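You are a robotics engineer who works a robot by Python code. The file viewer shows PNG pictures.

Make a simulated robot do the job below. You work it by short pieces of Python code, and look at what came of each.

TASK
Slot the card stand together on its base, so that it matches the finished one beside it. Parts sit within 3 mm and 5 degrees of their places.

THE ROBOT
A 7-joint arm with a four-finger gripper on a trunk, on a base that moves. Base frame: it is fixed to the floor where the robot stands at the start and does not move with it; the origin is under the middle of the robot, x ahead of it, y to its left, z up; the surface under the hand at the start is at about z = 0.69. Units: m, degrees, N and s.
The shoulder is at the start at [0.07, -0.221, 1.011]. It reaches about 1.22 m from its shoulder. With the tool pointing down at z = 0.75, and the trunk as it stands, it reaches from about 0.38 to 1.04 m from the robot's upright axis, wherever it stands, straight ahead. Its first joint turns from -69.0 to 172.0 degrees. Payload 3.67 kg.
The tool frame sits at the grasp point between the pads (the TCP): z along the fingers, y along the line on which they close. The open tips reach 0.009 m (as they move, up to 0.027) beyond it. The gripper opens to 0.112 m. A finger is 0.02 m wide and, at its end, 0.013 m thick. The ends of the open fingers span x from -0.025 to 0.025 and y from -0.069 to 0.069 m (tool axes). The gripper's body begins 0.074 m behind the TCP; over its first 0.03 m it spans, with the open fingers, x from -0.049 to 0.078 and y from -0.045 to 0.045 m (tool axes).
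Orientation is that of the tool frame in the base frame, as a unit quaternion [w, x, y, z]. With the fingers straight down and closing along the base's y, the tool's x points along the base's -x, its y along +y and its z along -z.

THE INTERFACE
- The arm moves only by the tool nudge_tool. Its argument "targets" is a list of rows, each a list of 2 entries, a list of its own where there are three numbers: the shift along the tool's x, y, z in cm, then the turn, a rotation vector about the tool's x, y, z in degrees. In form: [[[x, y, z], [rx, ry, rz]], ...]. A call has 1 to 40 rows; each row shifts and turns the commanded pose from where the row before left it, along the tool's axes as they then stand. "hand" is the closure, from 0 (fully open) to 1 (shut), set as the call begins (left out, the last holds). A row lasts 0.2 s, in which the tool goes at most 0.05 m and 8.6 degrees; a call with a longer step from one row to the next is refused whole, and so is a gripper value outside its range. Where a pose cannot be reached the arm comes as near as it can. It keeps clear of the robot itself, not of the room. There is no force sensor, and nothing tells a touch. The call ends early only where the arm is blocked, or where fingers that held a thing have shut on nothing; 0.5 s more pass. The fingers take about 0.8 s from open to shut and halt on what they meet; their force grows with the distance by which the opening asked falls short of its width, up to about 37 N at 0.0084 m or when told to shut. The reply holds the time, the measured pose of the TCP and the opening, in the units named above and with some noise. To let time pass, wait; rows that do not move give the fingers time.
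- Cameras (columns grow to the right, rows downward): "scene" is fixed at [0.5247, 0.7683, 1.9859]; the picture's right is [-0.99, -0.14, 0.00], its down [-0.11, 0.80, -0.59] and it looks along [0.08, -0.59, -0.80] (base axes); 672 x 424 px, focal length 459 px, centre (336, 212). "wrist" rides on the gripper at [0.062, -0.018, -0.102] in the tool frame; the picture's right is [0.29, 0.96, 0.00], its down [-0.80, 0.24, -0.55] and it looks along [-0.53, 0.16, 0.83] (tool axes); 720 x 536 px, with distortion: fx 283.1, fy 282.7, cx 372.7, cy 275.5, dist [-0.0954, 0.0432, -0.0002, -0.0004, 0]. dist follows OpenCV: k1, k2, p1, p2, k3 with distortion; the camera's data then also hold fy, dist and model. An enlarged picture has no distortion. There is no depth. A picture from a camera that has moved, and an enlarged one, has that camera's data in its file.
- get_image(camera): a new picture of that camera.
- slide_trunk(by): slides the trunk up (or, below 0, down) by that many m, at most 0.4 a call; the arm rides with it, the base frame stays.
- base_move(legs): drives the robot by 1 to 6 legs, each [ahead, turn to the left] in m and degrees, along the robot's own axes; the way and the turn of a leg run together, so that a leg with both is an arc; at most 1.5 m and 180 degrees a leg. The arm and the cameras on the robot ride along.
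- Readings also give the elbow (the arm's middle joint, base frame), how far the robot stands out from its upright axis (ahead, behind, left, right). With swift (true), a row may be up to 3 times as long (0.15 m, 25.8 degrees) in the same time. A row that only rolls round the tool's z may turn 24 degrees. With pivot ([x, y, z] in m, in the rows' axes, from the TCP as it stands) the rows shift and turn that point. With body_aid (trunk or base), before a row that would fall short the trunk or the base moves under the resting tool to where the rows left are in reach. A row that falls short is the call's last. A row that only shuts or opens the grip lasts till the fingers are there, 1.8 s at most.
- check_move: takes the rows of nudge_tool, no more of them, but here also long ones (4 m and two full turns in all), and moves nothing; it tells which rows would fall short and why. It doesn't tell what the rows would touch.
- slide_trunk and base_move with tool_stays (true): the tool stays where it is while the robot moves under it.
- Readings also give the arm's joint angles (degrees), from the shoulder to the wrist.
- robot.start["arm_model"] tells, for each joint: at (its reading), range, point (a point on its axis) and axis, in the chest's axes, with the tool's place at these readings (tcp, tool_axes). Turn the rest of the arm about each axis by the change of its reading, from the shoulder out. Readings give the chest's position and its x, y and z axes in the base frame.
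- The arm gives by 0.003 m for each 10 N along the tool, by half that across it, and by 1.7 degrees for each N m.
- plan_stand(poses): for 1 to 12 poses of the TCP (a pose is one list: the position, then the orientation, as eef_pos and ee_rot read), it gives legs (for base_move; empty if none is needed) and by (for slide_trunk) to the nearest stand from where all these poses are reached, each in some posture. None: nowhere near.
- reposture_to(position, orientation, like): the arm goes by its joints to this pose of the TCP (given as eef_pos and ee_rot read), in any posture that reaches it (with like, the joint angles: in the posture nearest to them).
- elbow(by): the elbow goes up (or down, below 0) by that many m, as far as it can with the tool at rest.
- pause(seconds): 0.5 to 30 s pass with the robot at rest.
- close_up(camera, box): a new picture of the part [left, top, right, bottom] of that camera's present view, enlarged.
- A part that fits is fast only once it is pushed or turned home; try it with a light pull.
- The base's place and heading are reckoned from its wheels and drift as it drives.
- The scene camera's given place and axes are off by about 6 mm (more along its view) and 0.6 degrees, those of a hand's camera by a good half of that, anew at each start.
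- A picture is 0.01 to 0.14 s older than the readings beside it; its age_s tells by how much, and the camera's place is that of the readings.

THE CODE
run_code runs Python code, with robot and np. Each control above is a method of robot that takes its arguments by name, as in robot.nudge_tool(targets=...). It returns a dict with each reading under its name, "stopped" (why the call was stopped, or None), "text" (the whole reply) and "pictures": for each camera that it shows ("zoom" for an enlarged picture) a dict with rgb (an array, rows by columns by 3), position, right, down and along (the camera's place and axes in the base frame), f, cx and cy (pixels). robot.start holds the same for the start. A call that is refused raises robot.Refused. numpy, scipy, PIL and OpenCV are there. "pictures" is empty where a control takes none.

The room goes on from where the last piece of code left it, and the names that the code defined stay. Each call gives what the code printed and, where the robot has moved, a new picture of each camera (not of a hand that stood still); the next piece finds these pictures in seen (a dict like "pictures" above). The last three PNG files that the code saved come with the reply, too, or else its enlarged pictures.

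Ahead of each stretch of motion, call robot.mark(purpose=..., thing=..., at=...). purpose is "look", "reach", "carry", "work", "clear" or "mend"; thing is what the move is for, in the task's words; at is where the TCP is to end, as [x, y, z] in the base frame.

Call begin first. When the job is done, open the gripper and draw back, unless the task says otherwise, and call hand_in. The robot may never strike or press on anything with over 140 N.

Request:
begin()

```text
The code runs in /workdir/runs/start0.
t: 0.0
eef_pos: [0.6005, -0.6447, 1.0643]
ee_rot: [0.0, 0.001, 1.0, 0.0]
grip_width: 0.1119
joint angles: [161.7, 13.9, -36.3, 94.7, 0.1, -62.4, -38.6]
elbow: [0.257, -0.3675, 1.4768]
trunk travel left (down, up): [-0.459, 0.381]
robot x, y, heading: [0.0025, -0.0035, 0.0]
stands out: [0.667, 0.28, 0.3, 0.723]
chest position: [0.0008, 0.0005, 1.0102]
chest axes: [[1.0, 0.0, -0.0001], [0.0, 1.0, 0.0005], [0.0001, -0.0005, 1.0]]
at 0 s; pictures: scene, wrist
```

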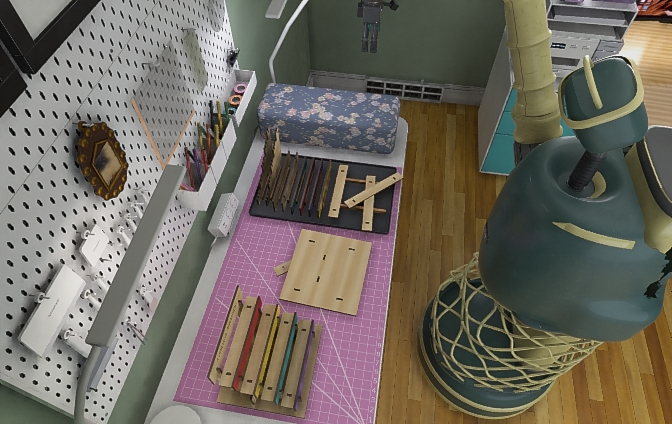

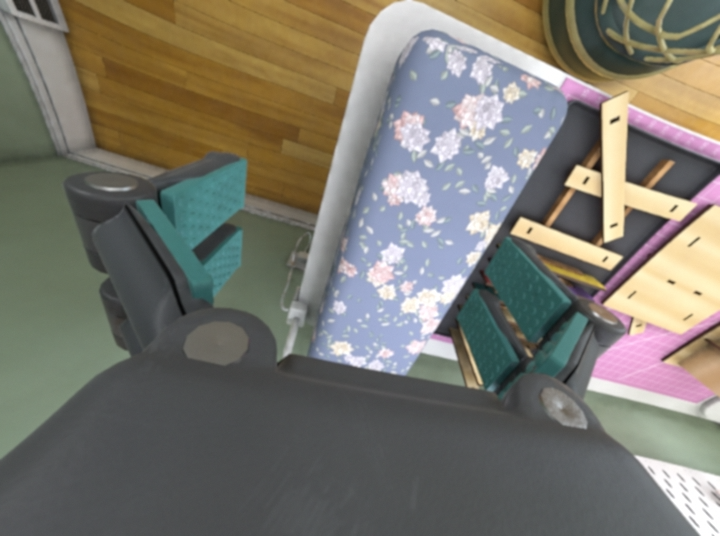

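```python
from PIL import Image
import json
print(robot.start.keys())
print(robot.start['text'])
print(robot.start['arm_model'])
def save(p,name):
    Image.fromarray(p['rgb']).save(name)
Z={}
for n,b in dict(tray=[240,115,410,245],base=[260,215,390,325],model=[195,275,345,425]).items():
    r=robot.close_up(camera='scene',box=b)
    Z[n]=r['pictures']['zoom']
    print({k:(v if k!='rgb' else v.shape) for k,v in Z[n].items()})
    save(Z[n],n+'.png')
```

```text
dict_keys(['stopped', 'text', 't', 'eef_pos', 'ee_rot', 'grip_width', 'joint angles', 'elbow', 'trunk travel left (down, up)', 'robot x, y, heading', 'stands out', 'chest position', 'chest axes', 'pictures', 'arm_model'])
t: 0.0
eef_pos: [0.6005, -0.6447, 1.0643]
ee_rot: [0.0, 0.001, 1.0, 0.0]
grip_width: 0.1119
joint angles: [161.7, 13.9, -36.3, 94.7, 0.1, -62.4, -38.6]
elbow: [0.257, -0.3675, 1.4768]
trunk travel left (down, up): [-0.459, 0.381]
robot x, y, heading: [0.0025, -0.0035, 0.0]
stands out: [0.667, 0.28, 0.3, 0.723]
chest position: [0.0008, 0.0005, 1.0102]
chest axes: [[1.0, 0.0, -0.0001], [0.0, 1.0, 0.0005], [0.0001, -0.0005, 1.0]]
{'at': [161.74, 13.95, -36.3, 94.73, 0.06, -62.43, -38.55], 'range': [[-66.0, 170.0], [-23.0, 147.0], [-147.0, 147.0], [2.0, 144.0], [-164.0, 164.0], [-115.0, 115.0], [-172.0, 172.0]], 'point': [[0.0698, -0.1356, 0.0002], [0.0698, -0.221, 0.0002], [0.1173, -0.2585, 0.144], [0.2543, -0.3671, 0.4654], [0.374, -0.4625, 0.4268], [0.6002, -0.643, 0.2759], [0.6002, -0.643, 0.2209]], 'axis': [[0.0, -1.0, 0.0005], [0.9497, -0.0002, -0.3132], [0.304, -0.2406, 0.9218], [0.6231, 0.7822, -0.0013], [0.6932, -0.5529, -0.4623], [-0.6234, -0.7819, 0.0004], [0.0002, -0.0007, -1.0]], 'slides': [False, False, False, False, False, False, False], 'tcp': [0.6003, -0.6431, 0.0544], 'tool_axes':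 [[-1.0, 0.0003, -0.0002], [0.0003, 1.0, -0.0007], [0.0002, -0.0007, -1.0]]}
{'position': array([0.5247, 0.7683, 1.9859]), 'right': array([-0.9897, -0.1428,  0.    ]), 'down': array([-0.1149,  0.796 , -0.5943]), 'along': array([ 0.0849, -0.5882, -0.8042]), 'f': 1497.8, 'cx': 371.9, 'cy': 316.4, 'age_s': 0.09, 'rgb': (424, 672, 3)}
{'position': array([0.5247, 0.7683, 1.9859]), 'right': array([-0.9897, -0.1428,  0.    ]), 'down': array([-0.1149,  0.796 , -0.5943]), 'along': array([ 0.0849, -0.5882, -0.8042]), 'f': 1770.1, 'cx': 378.4, 'cy': -11.6, 'age_s': 0.09, 'rgb': (424, 672, 3)}
Traceback (most recent call last):
  File "code1", line 11, in <module>
    r=robot.close_up(camera='scene',box=b)
Refused: 425 is not a number from 0 to 424
at 0 s; pictures: tray.png, base.png
```

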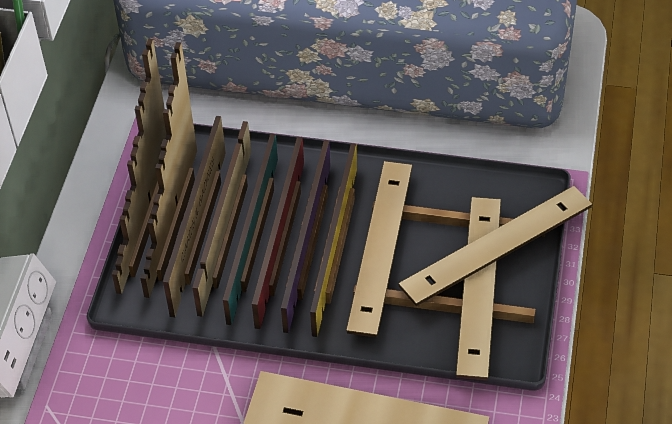

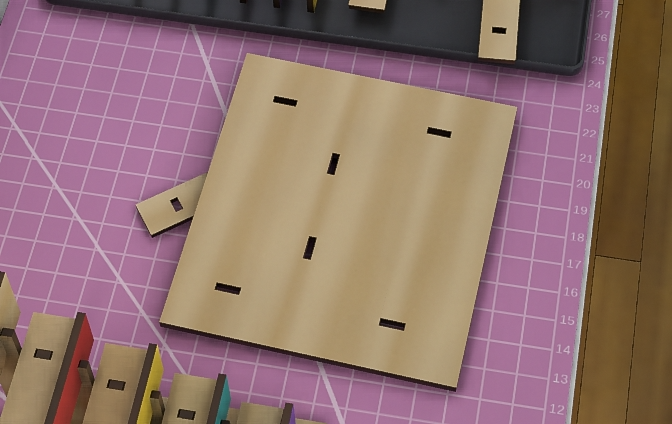

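```python
def zoom(cam,b,n,up=1):
    r=robot.close_up(camera=cam,box=b)
    p=r['pictures']['zoom']
    Z[n]=p
    im=Image.fromarray(p['rgb'])
    if up!=1: im=im.resize((int(im.width*up),int(im.height*up)),Image.BICUBIC)
    im.save(n+'.png')
    print(n,{k:(v if k!='rgb' else v.shape) for k,v in p.items() if k in('f','cx','cy','rgb')})
    return p
zoom('scene',[190,278,340,424],'model',2)
zoom('scene',[200,280,312,351],'model_a',2)
zoom('scene',[200,348,318,422],'model_b',2)
```

```text
model {'f': 1333.7, 'cx': 542.2, 'cy': -191.7, 'rgb': (424, 672, 3)}
model_a {'f': 2742.4, 'cx': 813.7, 'cy': -406.1, 'rgb': (424, 672, 3)}
model_b {'f': 2615.3, 'cx': 774.5, 'cy': -773.2, 'rgb': (424, 672, 3)}
at 0 s; pictures: model.png, model_a.png, model_b.png
```

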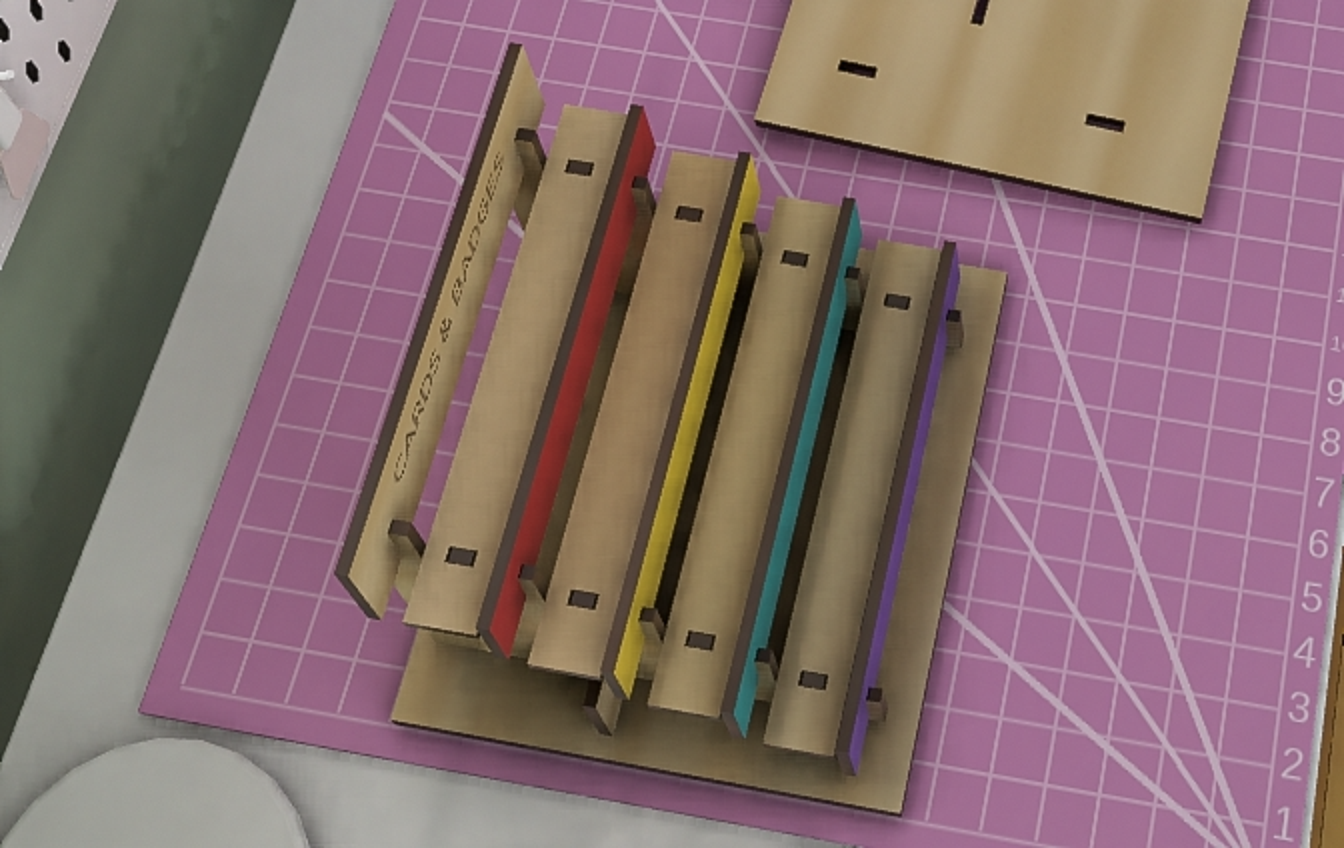

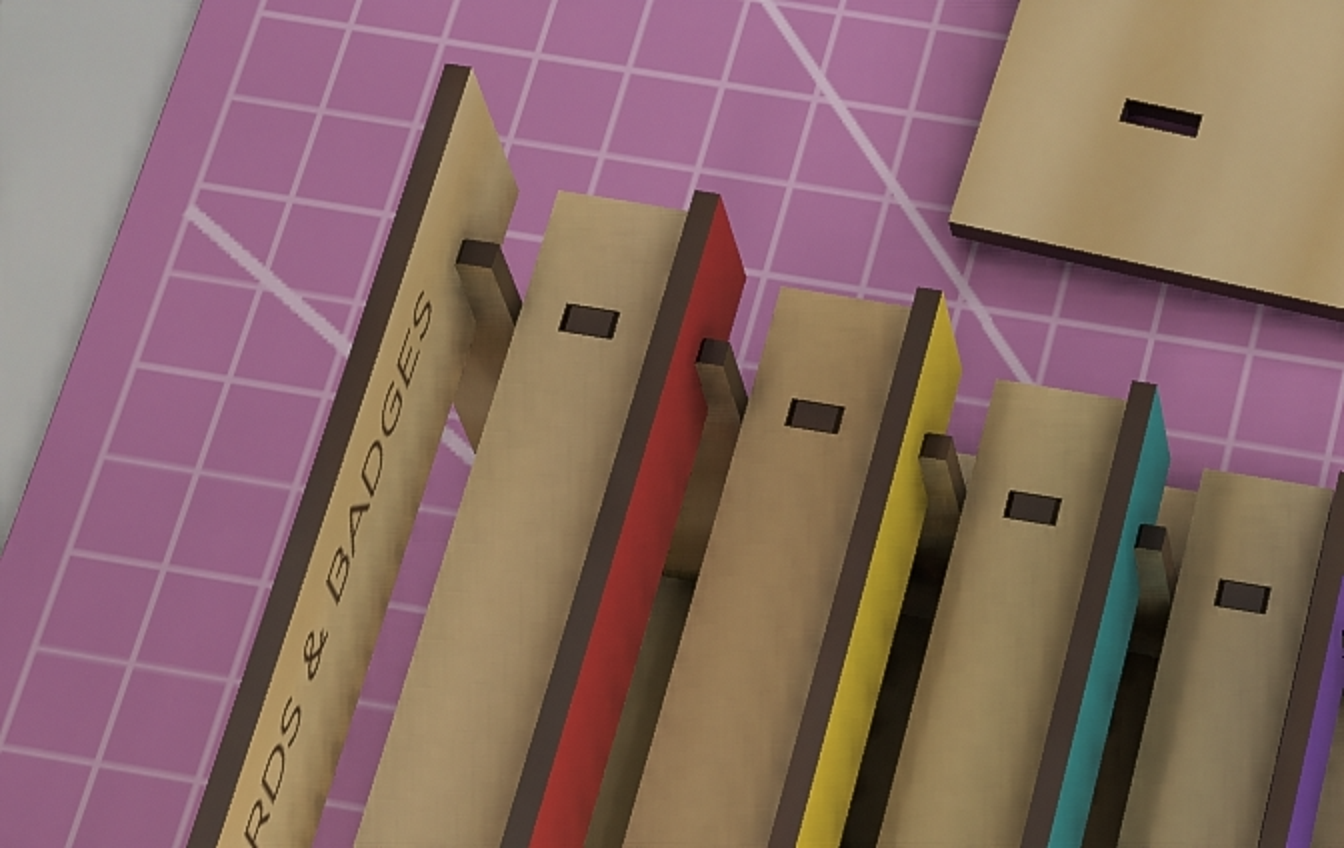

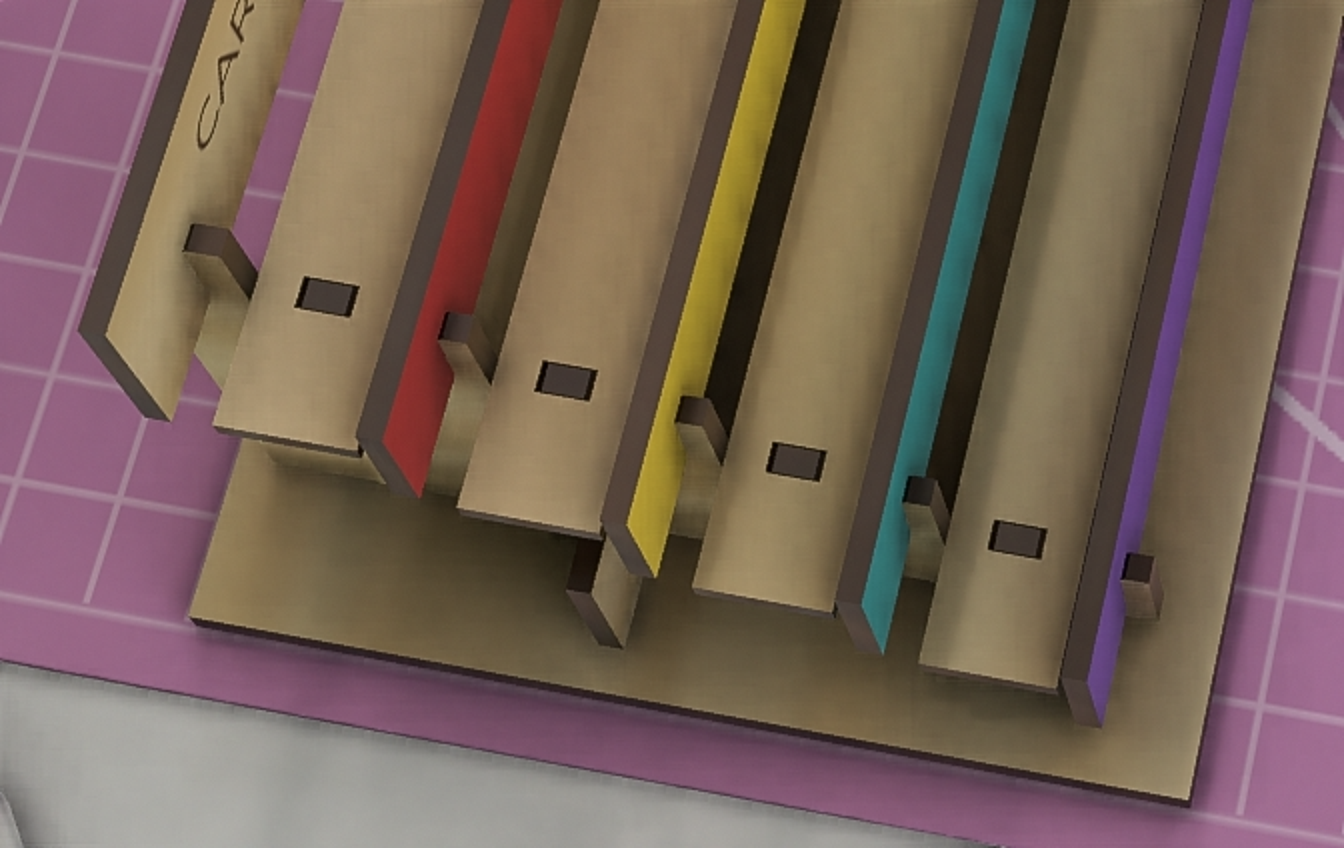

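```python
zoom('scene',[245,120,357,191],'tray_a',2)
zoom('scene',[245,160,357,231],'tray_b',2)
zoom('scene',[255,235,367,306],'base_a',2)
```

```text
tray_a {'f': 2742.4, 'cx': 545.0, 'cy': 549.4, 'rgb': (424, 672, 3)}
tray_b {'f': 2742.4, 'cx': 545.0, 'cy': 310.5, 'rgb': (424, 672, 3)}
base_a {'f': 2742.4, 'cx': 485.3, 'cy': -137.4, 'rgb': (424, 672, 3)}
at 0 s; pictures: tray_a.png, tray_b.png, base_a.png
```

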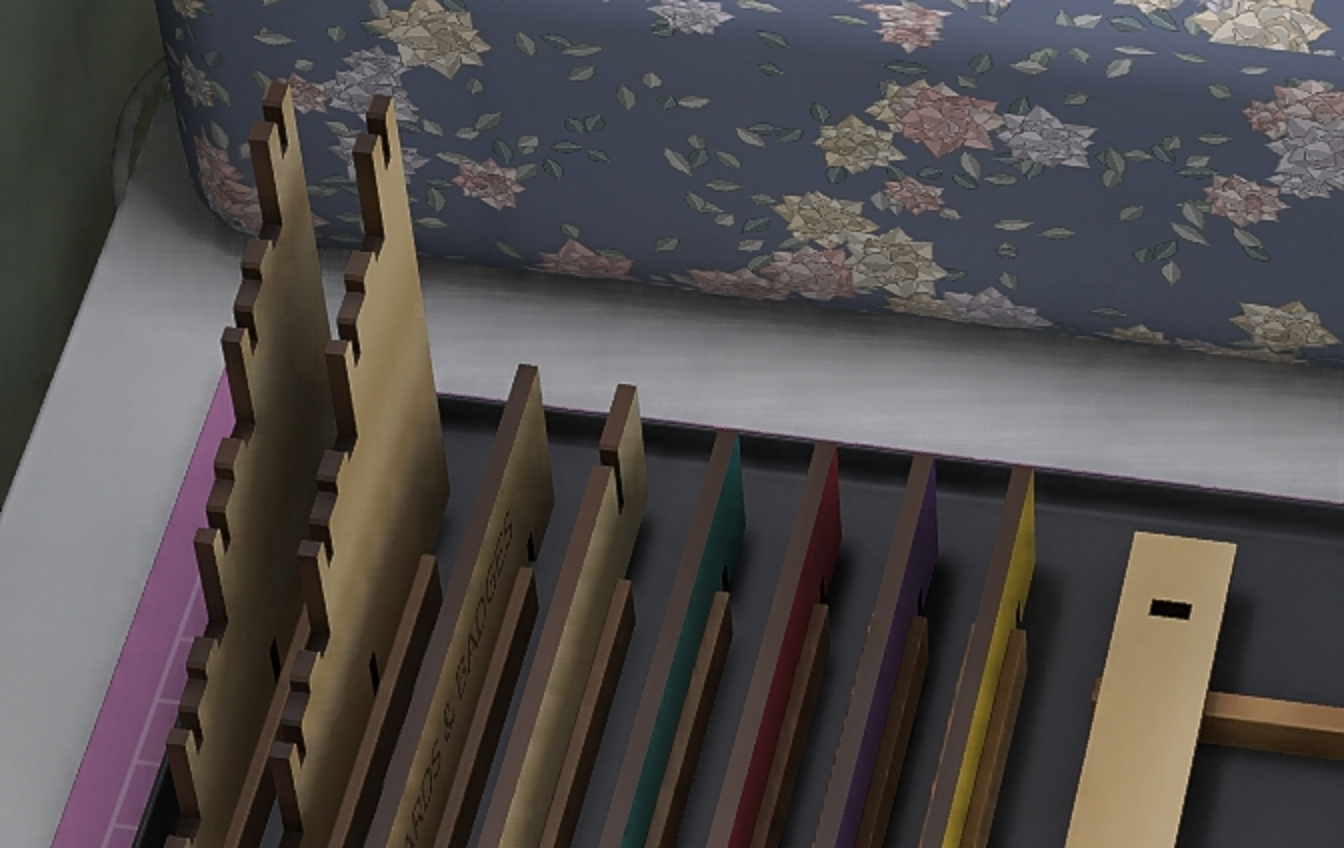

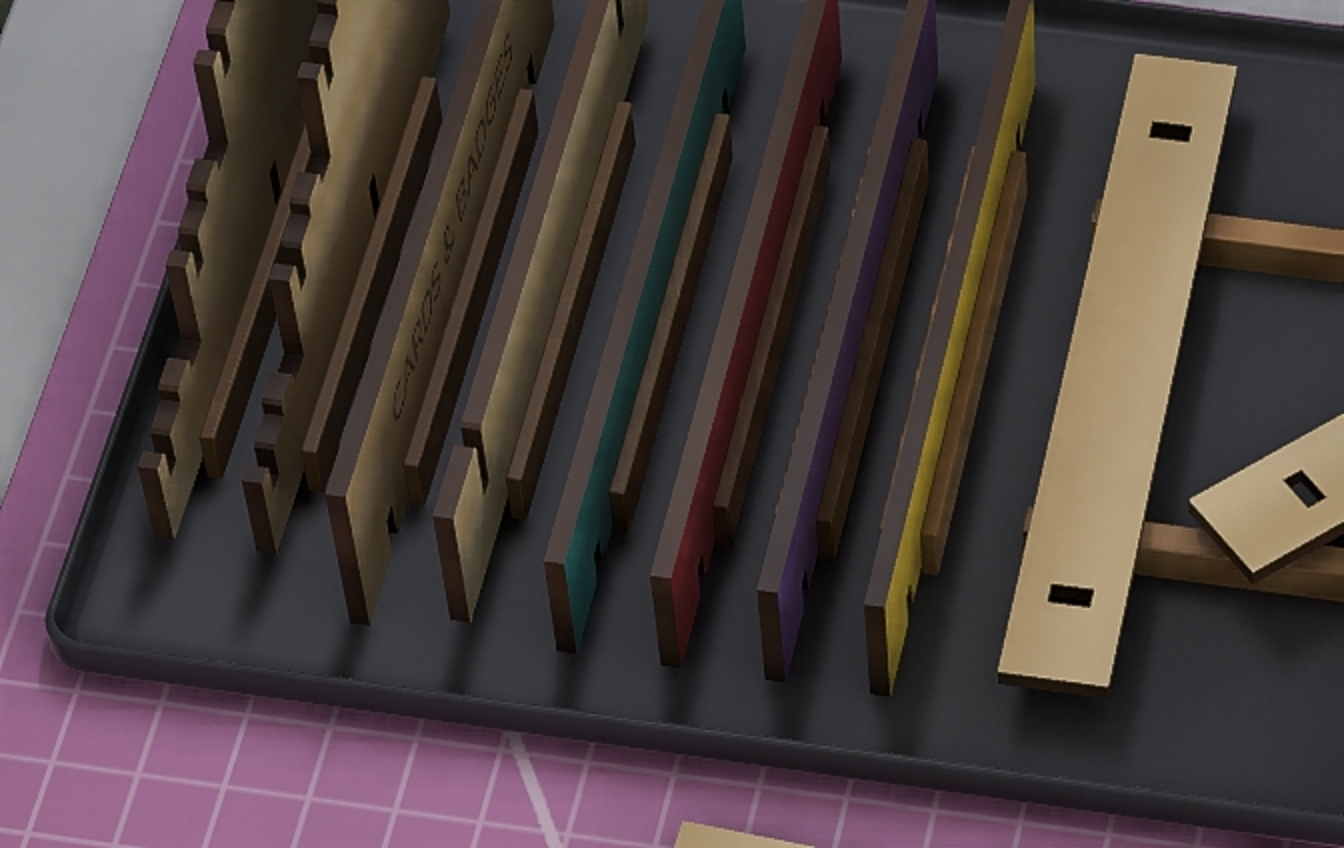

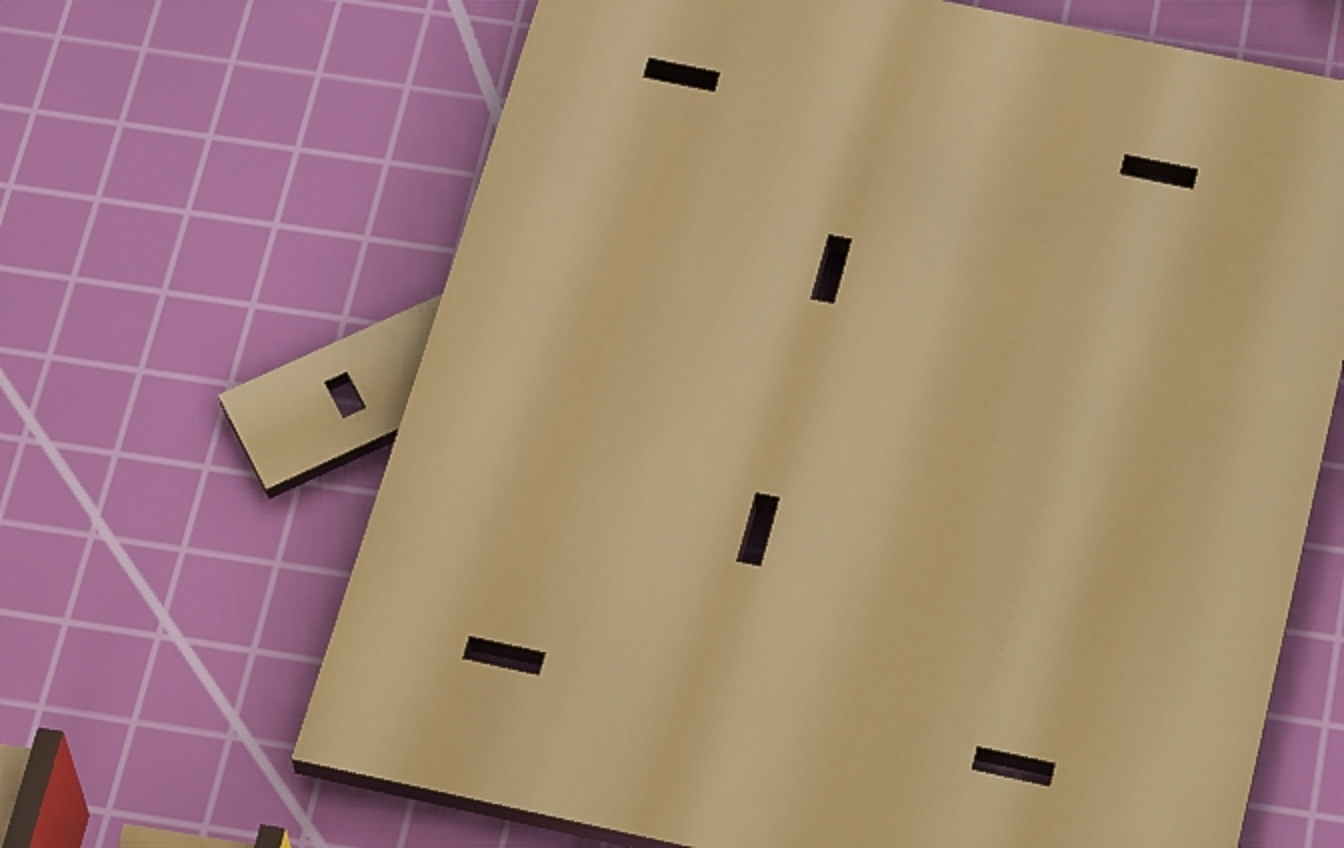

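```python
W0=robot.start['pictures']['wrist']; S0=robot.start['pictures']['scene']
print({k:v for k,v in W0.items() if k!='rgb'})
p=zoom('wrist',[490,70,720,290],'w_tray',2)
print({k:v for k,v in p.items() if k!='rgb'})
p=zoom('wrist',[580,200,720,420],'w_base',2)
p=zoom('scene',[315,155,427,240],'tray_c',2)
```

```text
{'position': array([ 0.5388, -0.6633,  1.167 ]), 'right': array([-2.877e-01,  9.577e-01, -9.000e-04]), 'down': array([0.7968, 0.2399, 0.5545]), 'along': array([ 0.5313,  0.1588, -0.8322]), 'f': 283.1, 'cx': 372.7, 'cy': 275.5, 'fy': 282.7, 'dist': array([-0.0954,  0.0432, -0.0002, -0.0004,  0.    ]), 'model': 'radial', 'age_s': 0.081}
w_tray {'f': 659.0, 'cx': -189.3, 'cy': 504.4, 'rgb': (540, 720, 3)}
{'position': array([ 0.5388, -0.6633,  1.167 ]), 'right': array([-2.877e-01,  9.577e-01, -9.000e-04]), 'down': array([0.7968, 0.2399, 0.5545]), 'along': array([ 0.5313,  0.1588, -0.8322]), 'f': 659.0, 'cx': -189.3, 'cy': 504.4, 'age_s': 0.081}
w_base {'f': 657.8, 'cx': -187.5, 'cy': 185.2, 'rgb': (540, 720, 3)}
tray_c {'f': 2290.7, 'cx': 161.4, 'cy': 284.3, 'rgb': (424, 672, 3)}
at 0 s; pictures: w_tray.png, w_base.png, tray_c.png
```

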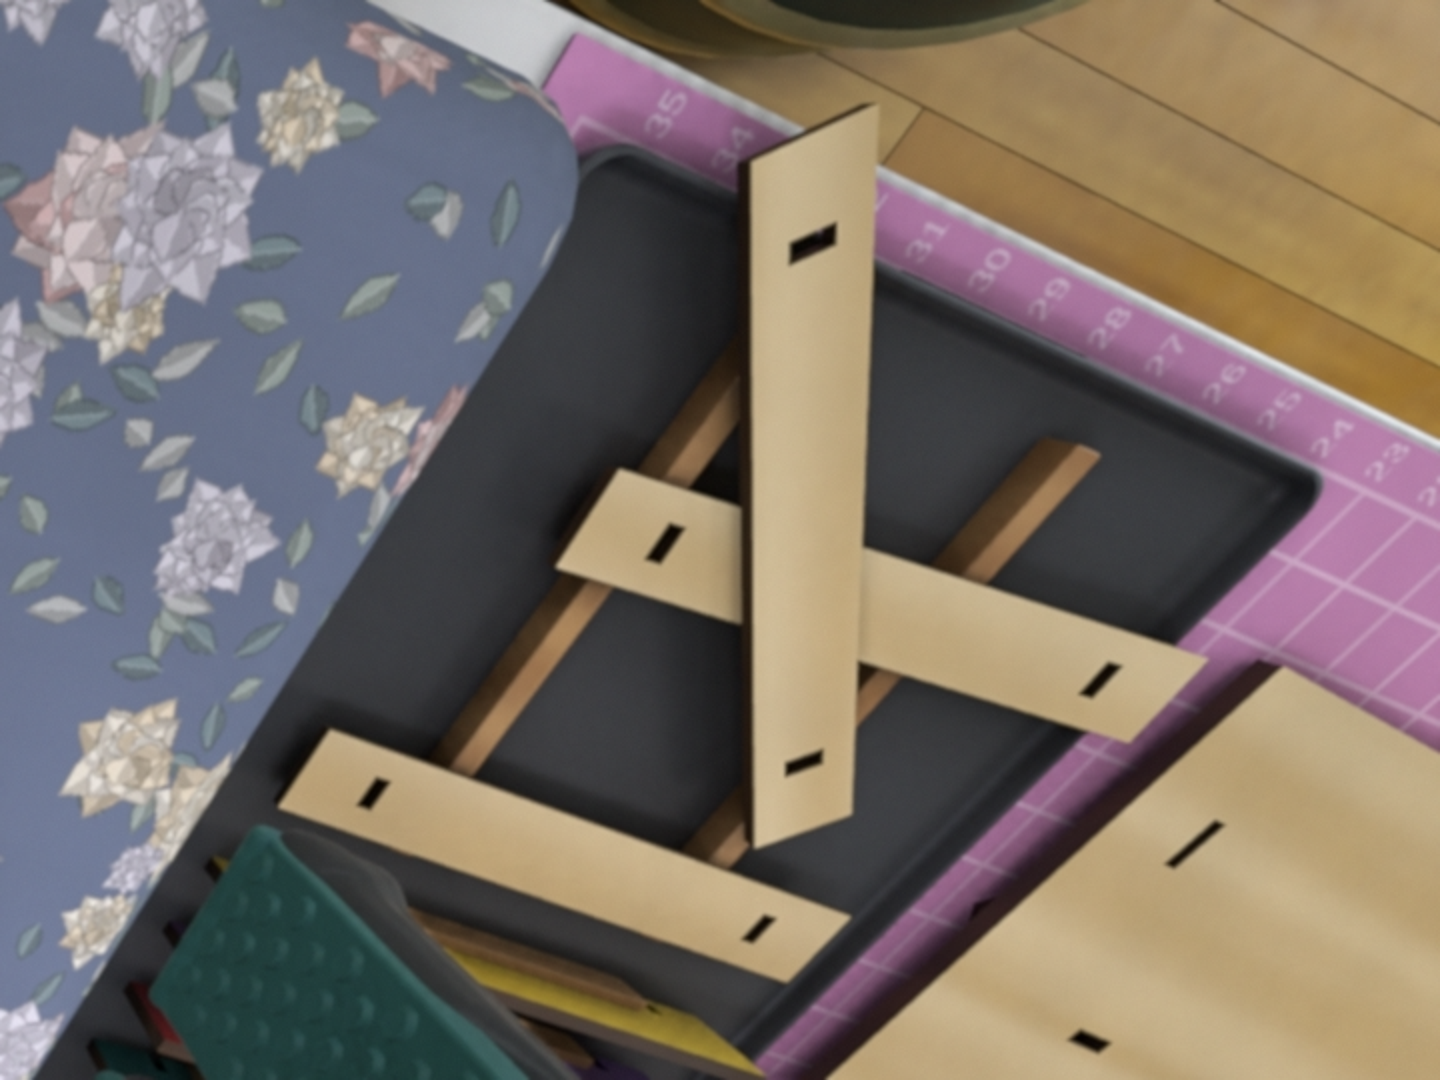

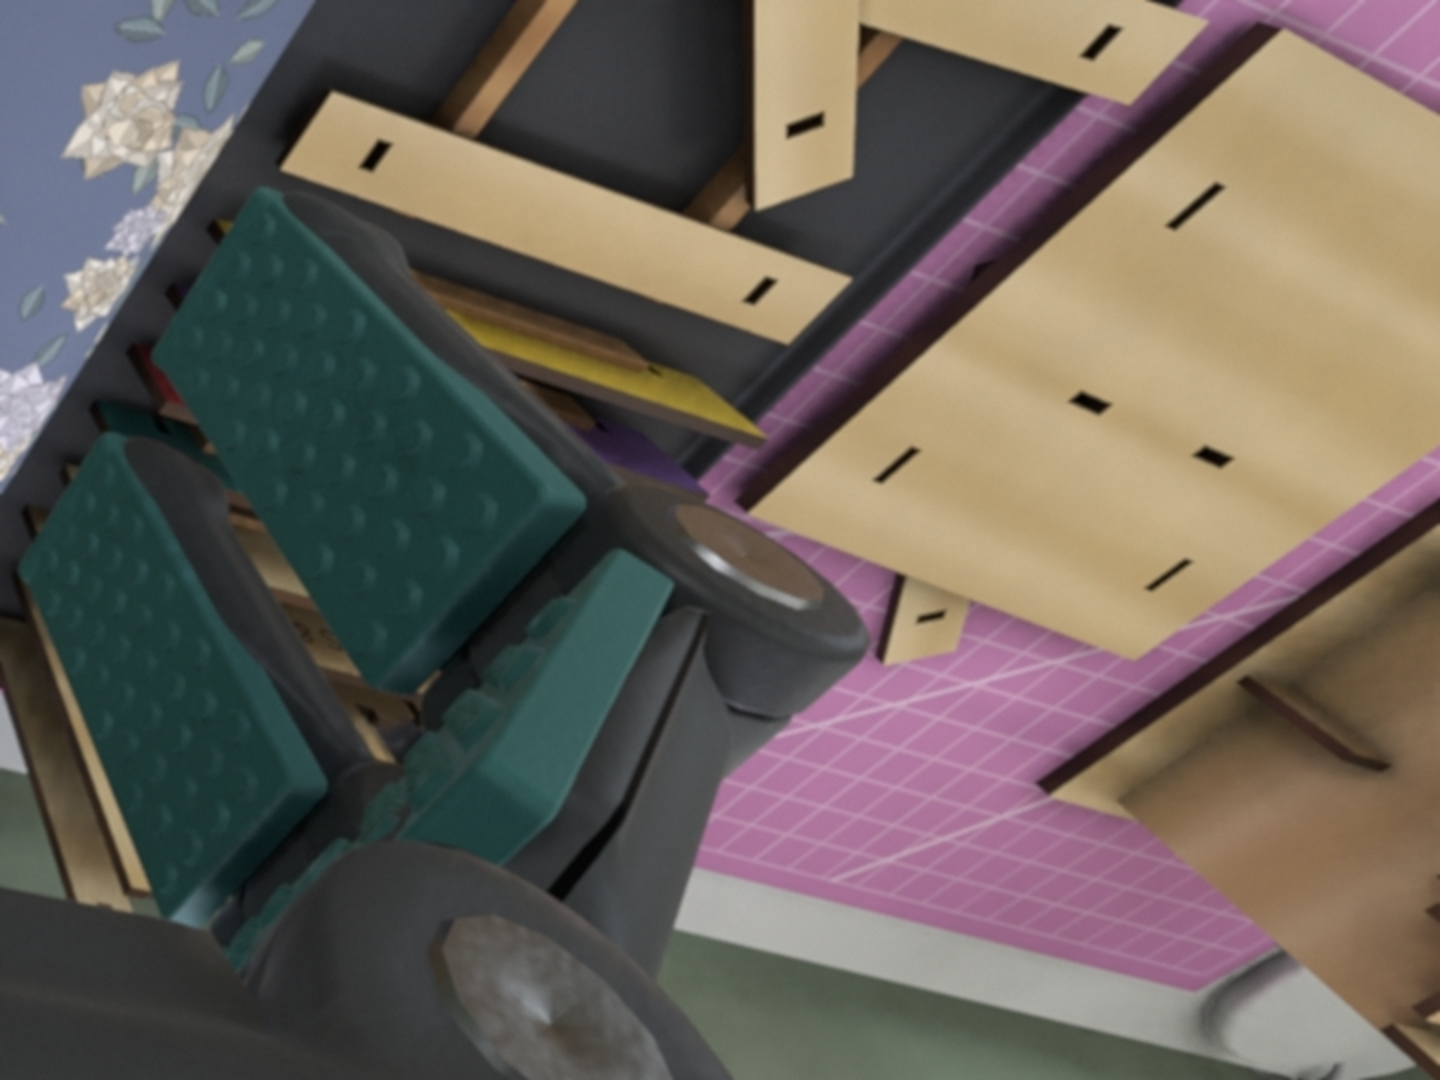

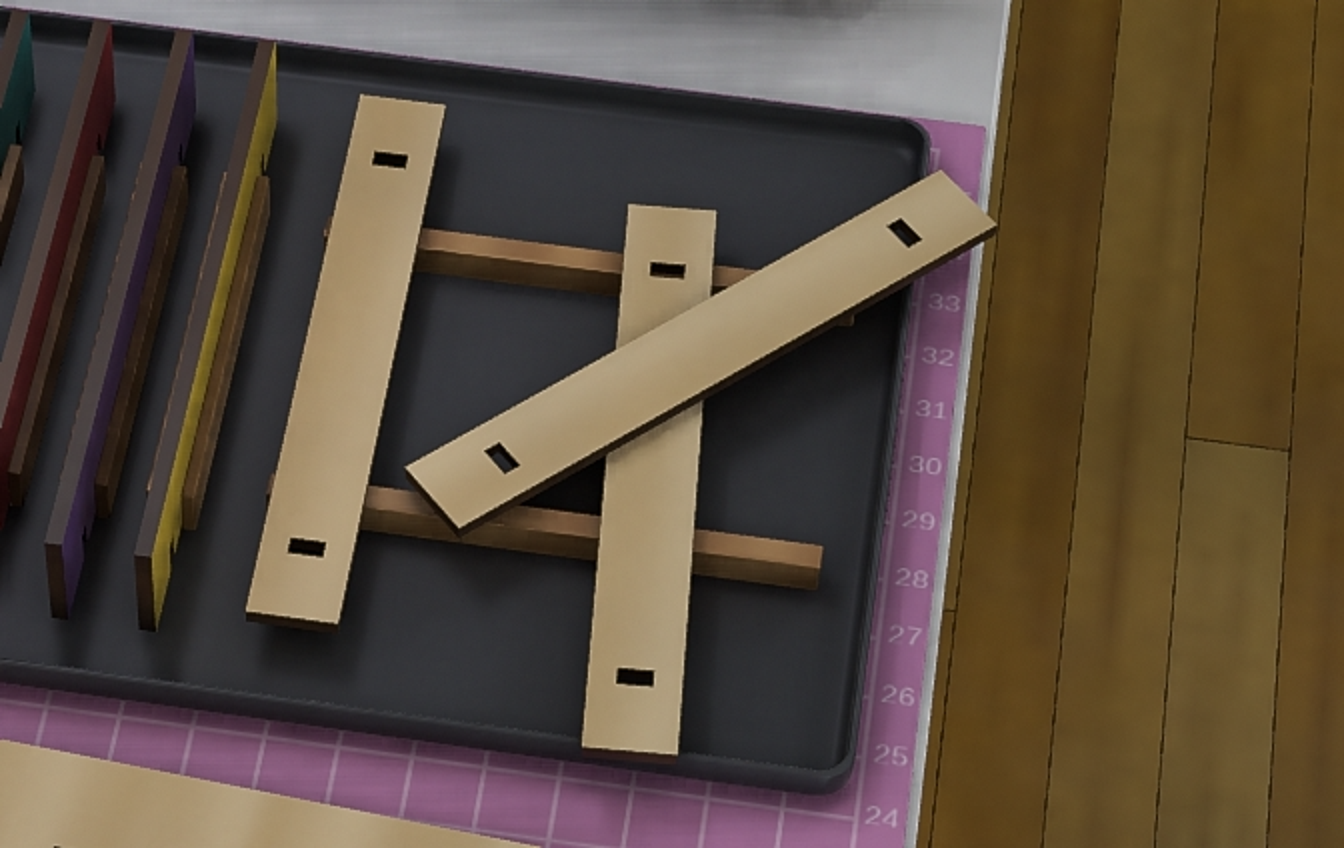

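```python
import cv2, pickle
from scipy.spatial.transform import Rotation as Rot
from scipy.optimize import least_squares
np.set_printoptions(precision=4,suppress=True,linewidth=160)
def camR(p):
    M=np.array([p['right'],p['down'],p['along']],float).T
    u,s,vt=np.linalg.svd(M); return u@vt
def ray(p,uv,up=2):
    u,v=np.array(uv,float)/up
    d=camR(p)@np.array([(u-p['cx'])/p['f'],(v-p['cy'])/p['f'],1])
    return np.array(p['position'],float),d/np.linalg.norm(d)
def onz(p,uv,z,up=2):
    o,d=ray(p,uv,up); return o+d*(z-o[2])/d[2]
def tri(*obs):
    A=np.zeros((3,3));b=np.zeros(3);rs=[]
    for ob in obs:
        o,d=ray(*ob); M=np.eye(3)-np.outer(d,d);A+=M;b+=M@o;rs.append((o,d))
    X=np.linalg.solve(A,b)
    return X,[round(1000*np.linalg.norm(np.cross(X-o,d)),1) for o,d in rs]
for n,a,b in [('s1h1',(390,160),(374,794)),('s1h2',(307,547),(759,928)),('s2h1',(667,270),(665,543)),('s2h2',(635,677),(1100,680)),('s3h1',(904,232),(813,244)),('s3h2',(502,458),(804,763))]:
    print(n,tri((Z['tray_c'],a),(Z['w_tray'],b)))
for n,a,b in [('b1',(681,74),(897,465)),('b2',(1159,171),(1196,206)),('b3',(831,269),(1090,403)),('b4',(758,529),(1213,457)),('b5',(504,655),(1169,575)),('s4',(345,395),(931,616)),('corner',(293,760),(1135,660))]:
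    print(n,tri((Z['base_a'],a),(Z['w_base'],b)))
print('matcorner',tri((Z['tray_c'],(985,127)),(Z['w_tray'],(577,34))))
print('24',tri((Z['tray_c'],(881,817)),(Z['w_tray'],(1332,437))))
print('30',tri((Z['tray_c'],(925,465)),(Z['w_tray'],(990,270))))
```

```text
s1h1 (array([ 0.6566, -0.3425,  0.723 ]), [np.float64(3.6), np.float64(3.6)])
s1h2 (array([ 0.662 , -0.1642,  0.7215]), [np.float64(2.8), np.float64(2.8)])
s2h1 (array([ 0.5513, -0.3047,  0.7238]), [np.float64(3.1), np.float64(3.1)])
s2h2 (array([ 0.5453, -0.126 ,  0.7222]), [np.float64(2.1), np.float64(2.1)])
s3h1 (array([ 0.4691, -0.329 ,  0.731 ]), [np.float64(2.4), np.float64(2.4)])
s3h2 (array([ 0.5999, -0.2073,  0.7285]), [np.float64(2.7), np.float64(2.7)])
b1 (array([ 0.7187, -0.0323,  0.7132]), [np.float64(2.2), np.float64(2.2)])
b2 (array([ 0.585 , -0.0213,  0.7117]), [np.float64(1.8), np.float64(1.8)])
b3 (array([0.6688, 0.0218, 0.7112]), [np.float64(1.6), np.float64(1.6)])
b4 (array([0.6759, 0.1011, 0.7094]), [np.float64(1.2), np.float64(1.2)])
b5 (array([0.7346, 0.1462, 0.7091]), [np.float64(1.1), np.float64(1.1)])
s4 (array([0.7922, 0.0735, 0.7016]), [np.float64(1.6), np.float64(1.6)])
corner (array([0.7825, 0.1824, 0.7083]), [np.float64(0.8), np.float64(0.8)])
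matcorner (array([ 0.4414, -0.4105,  0.7022]), [np.float64(2.3), np.float64(2.3)])
24 (array([ 0.4585, -0.0975,  0.6987]), [np.float64(1.6), np.float64(1.6)])
30 (array([ 0.4535, -0.2479,  0.7005]), [np.float64(2.0), np.float64(2.0)])
at 0 s; pictures: none, as the robot has not moved
```

```python
import time
def mosaic(box=(165,110,440,424),s=6,rep=1):
    x0,y0,x1,y1=box
    Wd,Hd=int((x1-x0)*s),int((y1-y0)*s)
    F=S0['f']*s; CX=(336-x0)*s; CY=(212-y0)*s
    acc=np.zeros((Hd,Wd,3),np.float32); wt=np.zeros((Hd,Wd),np.float32)
    bw,bh=112,70.6
    nx=max(1,int(np.ceil((x1-x0-bw)/(bw-4)))+1); ny=max(1,int(np.ceil((y1-y0-bh)/(bh-4)))+1)
    for k in range(rep):
      for xa in np.linspace(x0,max(x0,x1-bw),nx):
        for ya in np.linspace(y0,max(y0,y1-bh),ny):
            j=np.random.uniform(-1,1,2)*(k>0)
            xa_=np.clip(xa+j[0],0,672-bw); ya_=np.clip(ya+j[1],0,424-bh)
            p=robot.close_up(camera='scene',box=[float(xa_),float(ya_),float(xa_+bw),float(ya_+bh)])['pictures']['zoom']
            k_=F/p['f']
            M=np.array([[k_,0,CX-0.5-k_*(p['cx']-0.5)],[0,k_,CY-0.5-k_*(p['cy']-0.5)]])
            acc+=cv2.warpAffine(p['rgb'].astype(np.float32),M,(Wd,Hd),flags=cv2.INTER_LINEAR)
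            wt+=cv2.warpAffine(np.ones(p['rgb'].shape[:2],np.float32),M,(Wd,Hd),flags=cv2.INTER_LINEAR)
    q=dict(p); q.update(rgb=np.clip(acc/np.maximum(wt,1e-6)[...,None],0,255).astype(np.uint8),f=F,cx=CX,cy=CY)
    return q
t=time.time()
print(S0['f'],S0['cx'],S0['cy'])
M0=mosaic(rep=3); print(time.time()-t)
save(M0,'M0.png')
```

```text
459.2 336.0 212.0
31.841320514678955
at 0 s; pictures: M0.png
```

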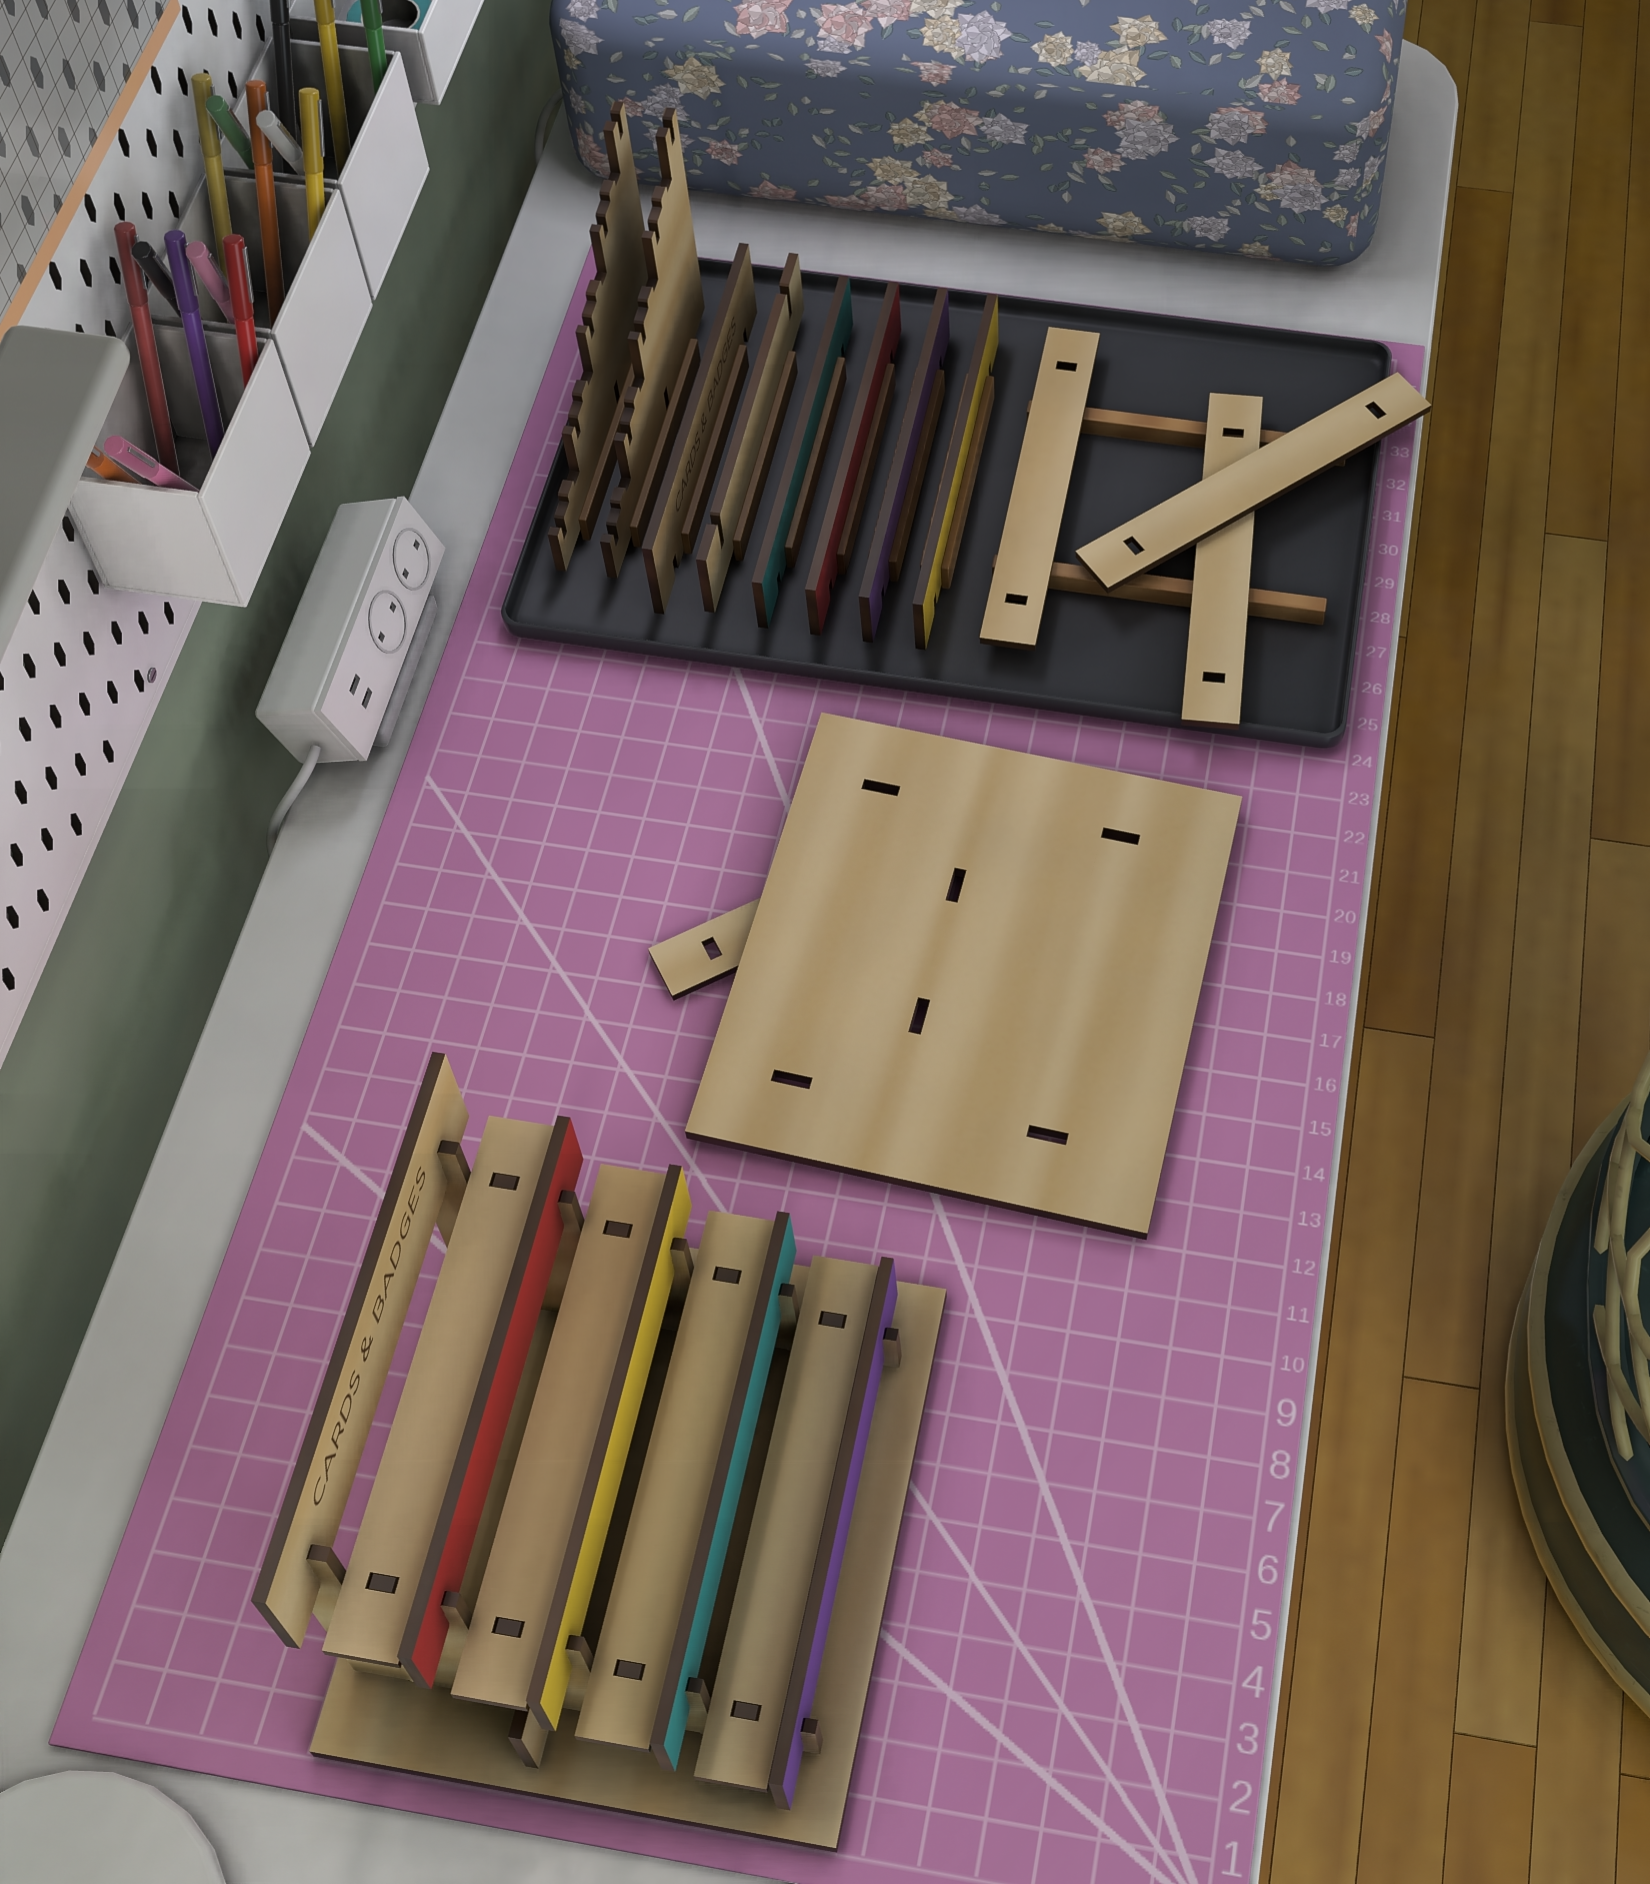

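```python
def proj(p,X):
    X=np.asarray(X,float); Xc=(X-np.array(p['position']))@camR(p)
    x=Xc[...,0]/Xc[...,2]; y=Xc[...,1]/Xc[...,2]
    if p.get('dist') is not None:
        k1,k2,p1,p2,k3=p['dist']; r2=x*x+y*y; rad=1+k1*r2+k2*r2**2+k3*r2**3
        x,y=x*rad+2*p1*x*y+p2*(r2+2*x*x), y*rad+p1*(r2+2*y*y)+2*p2*x*y
    return np.stack([p['f']*x+p['cx'],p.get('fy',p['f'])*y+p['cy']],-1)
def sample(p,X):
    uv=proj(p,X).astype(np.float32)-0.5
    return cv2.remap(p['rgb'],uv[...,0],uv[...,1],cv2.INTER_CUBIC)
def topview(p,xr,yr,z,res):
    # picture: x decreasing to right? use: columns = -y, rows = -x (as the robot sees it)
    xs=np.arange(xr[1],xr[0],-res)-res/2; ys=np.arange(yr[1],yr[0],-res)-res/2
    Y,X=np.meshgrid(ys,xs)
    return sample(p,np.stack([X,Y,np.full_like(X,z)],-1))
tv=topview(M0,(0.4,1.1),(-0.5,0.6),0.692,0.0007)
Image.fromarray(tv).save('tv.png'); print(tv.shape)
```

```text
(1001, 1572, 3)
at 0 s; pictures: tv.png
```

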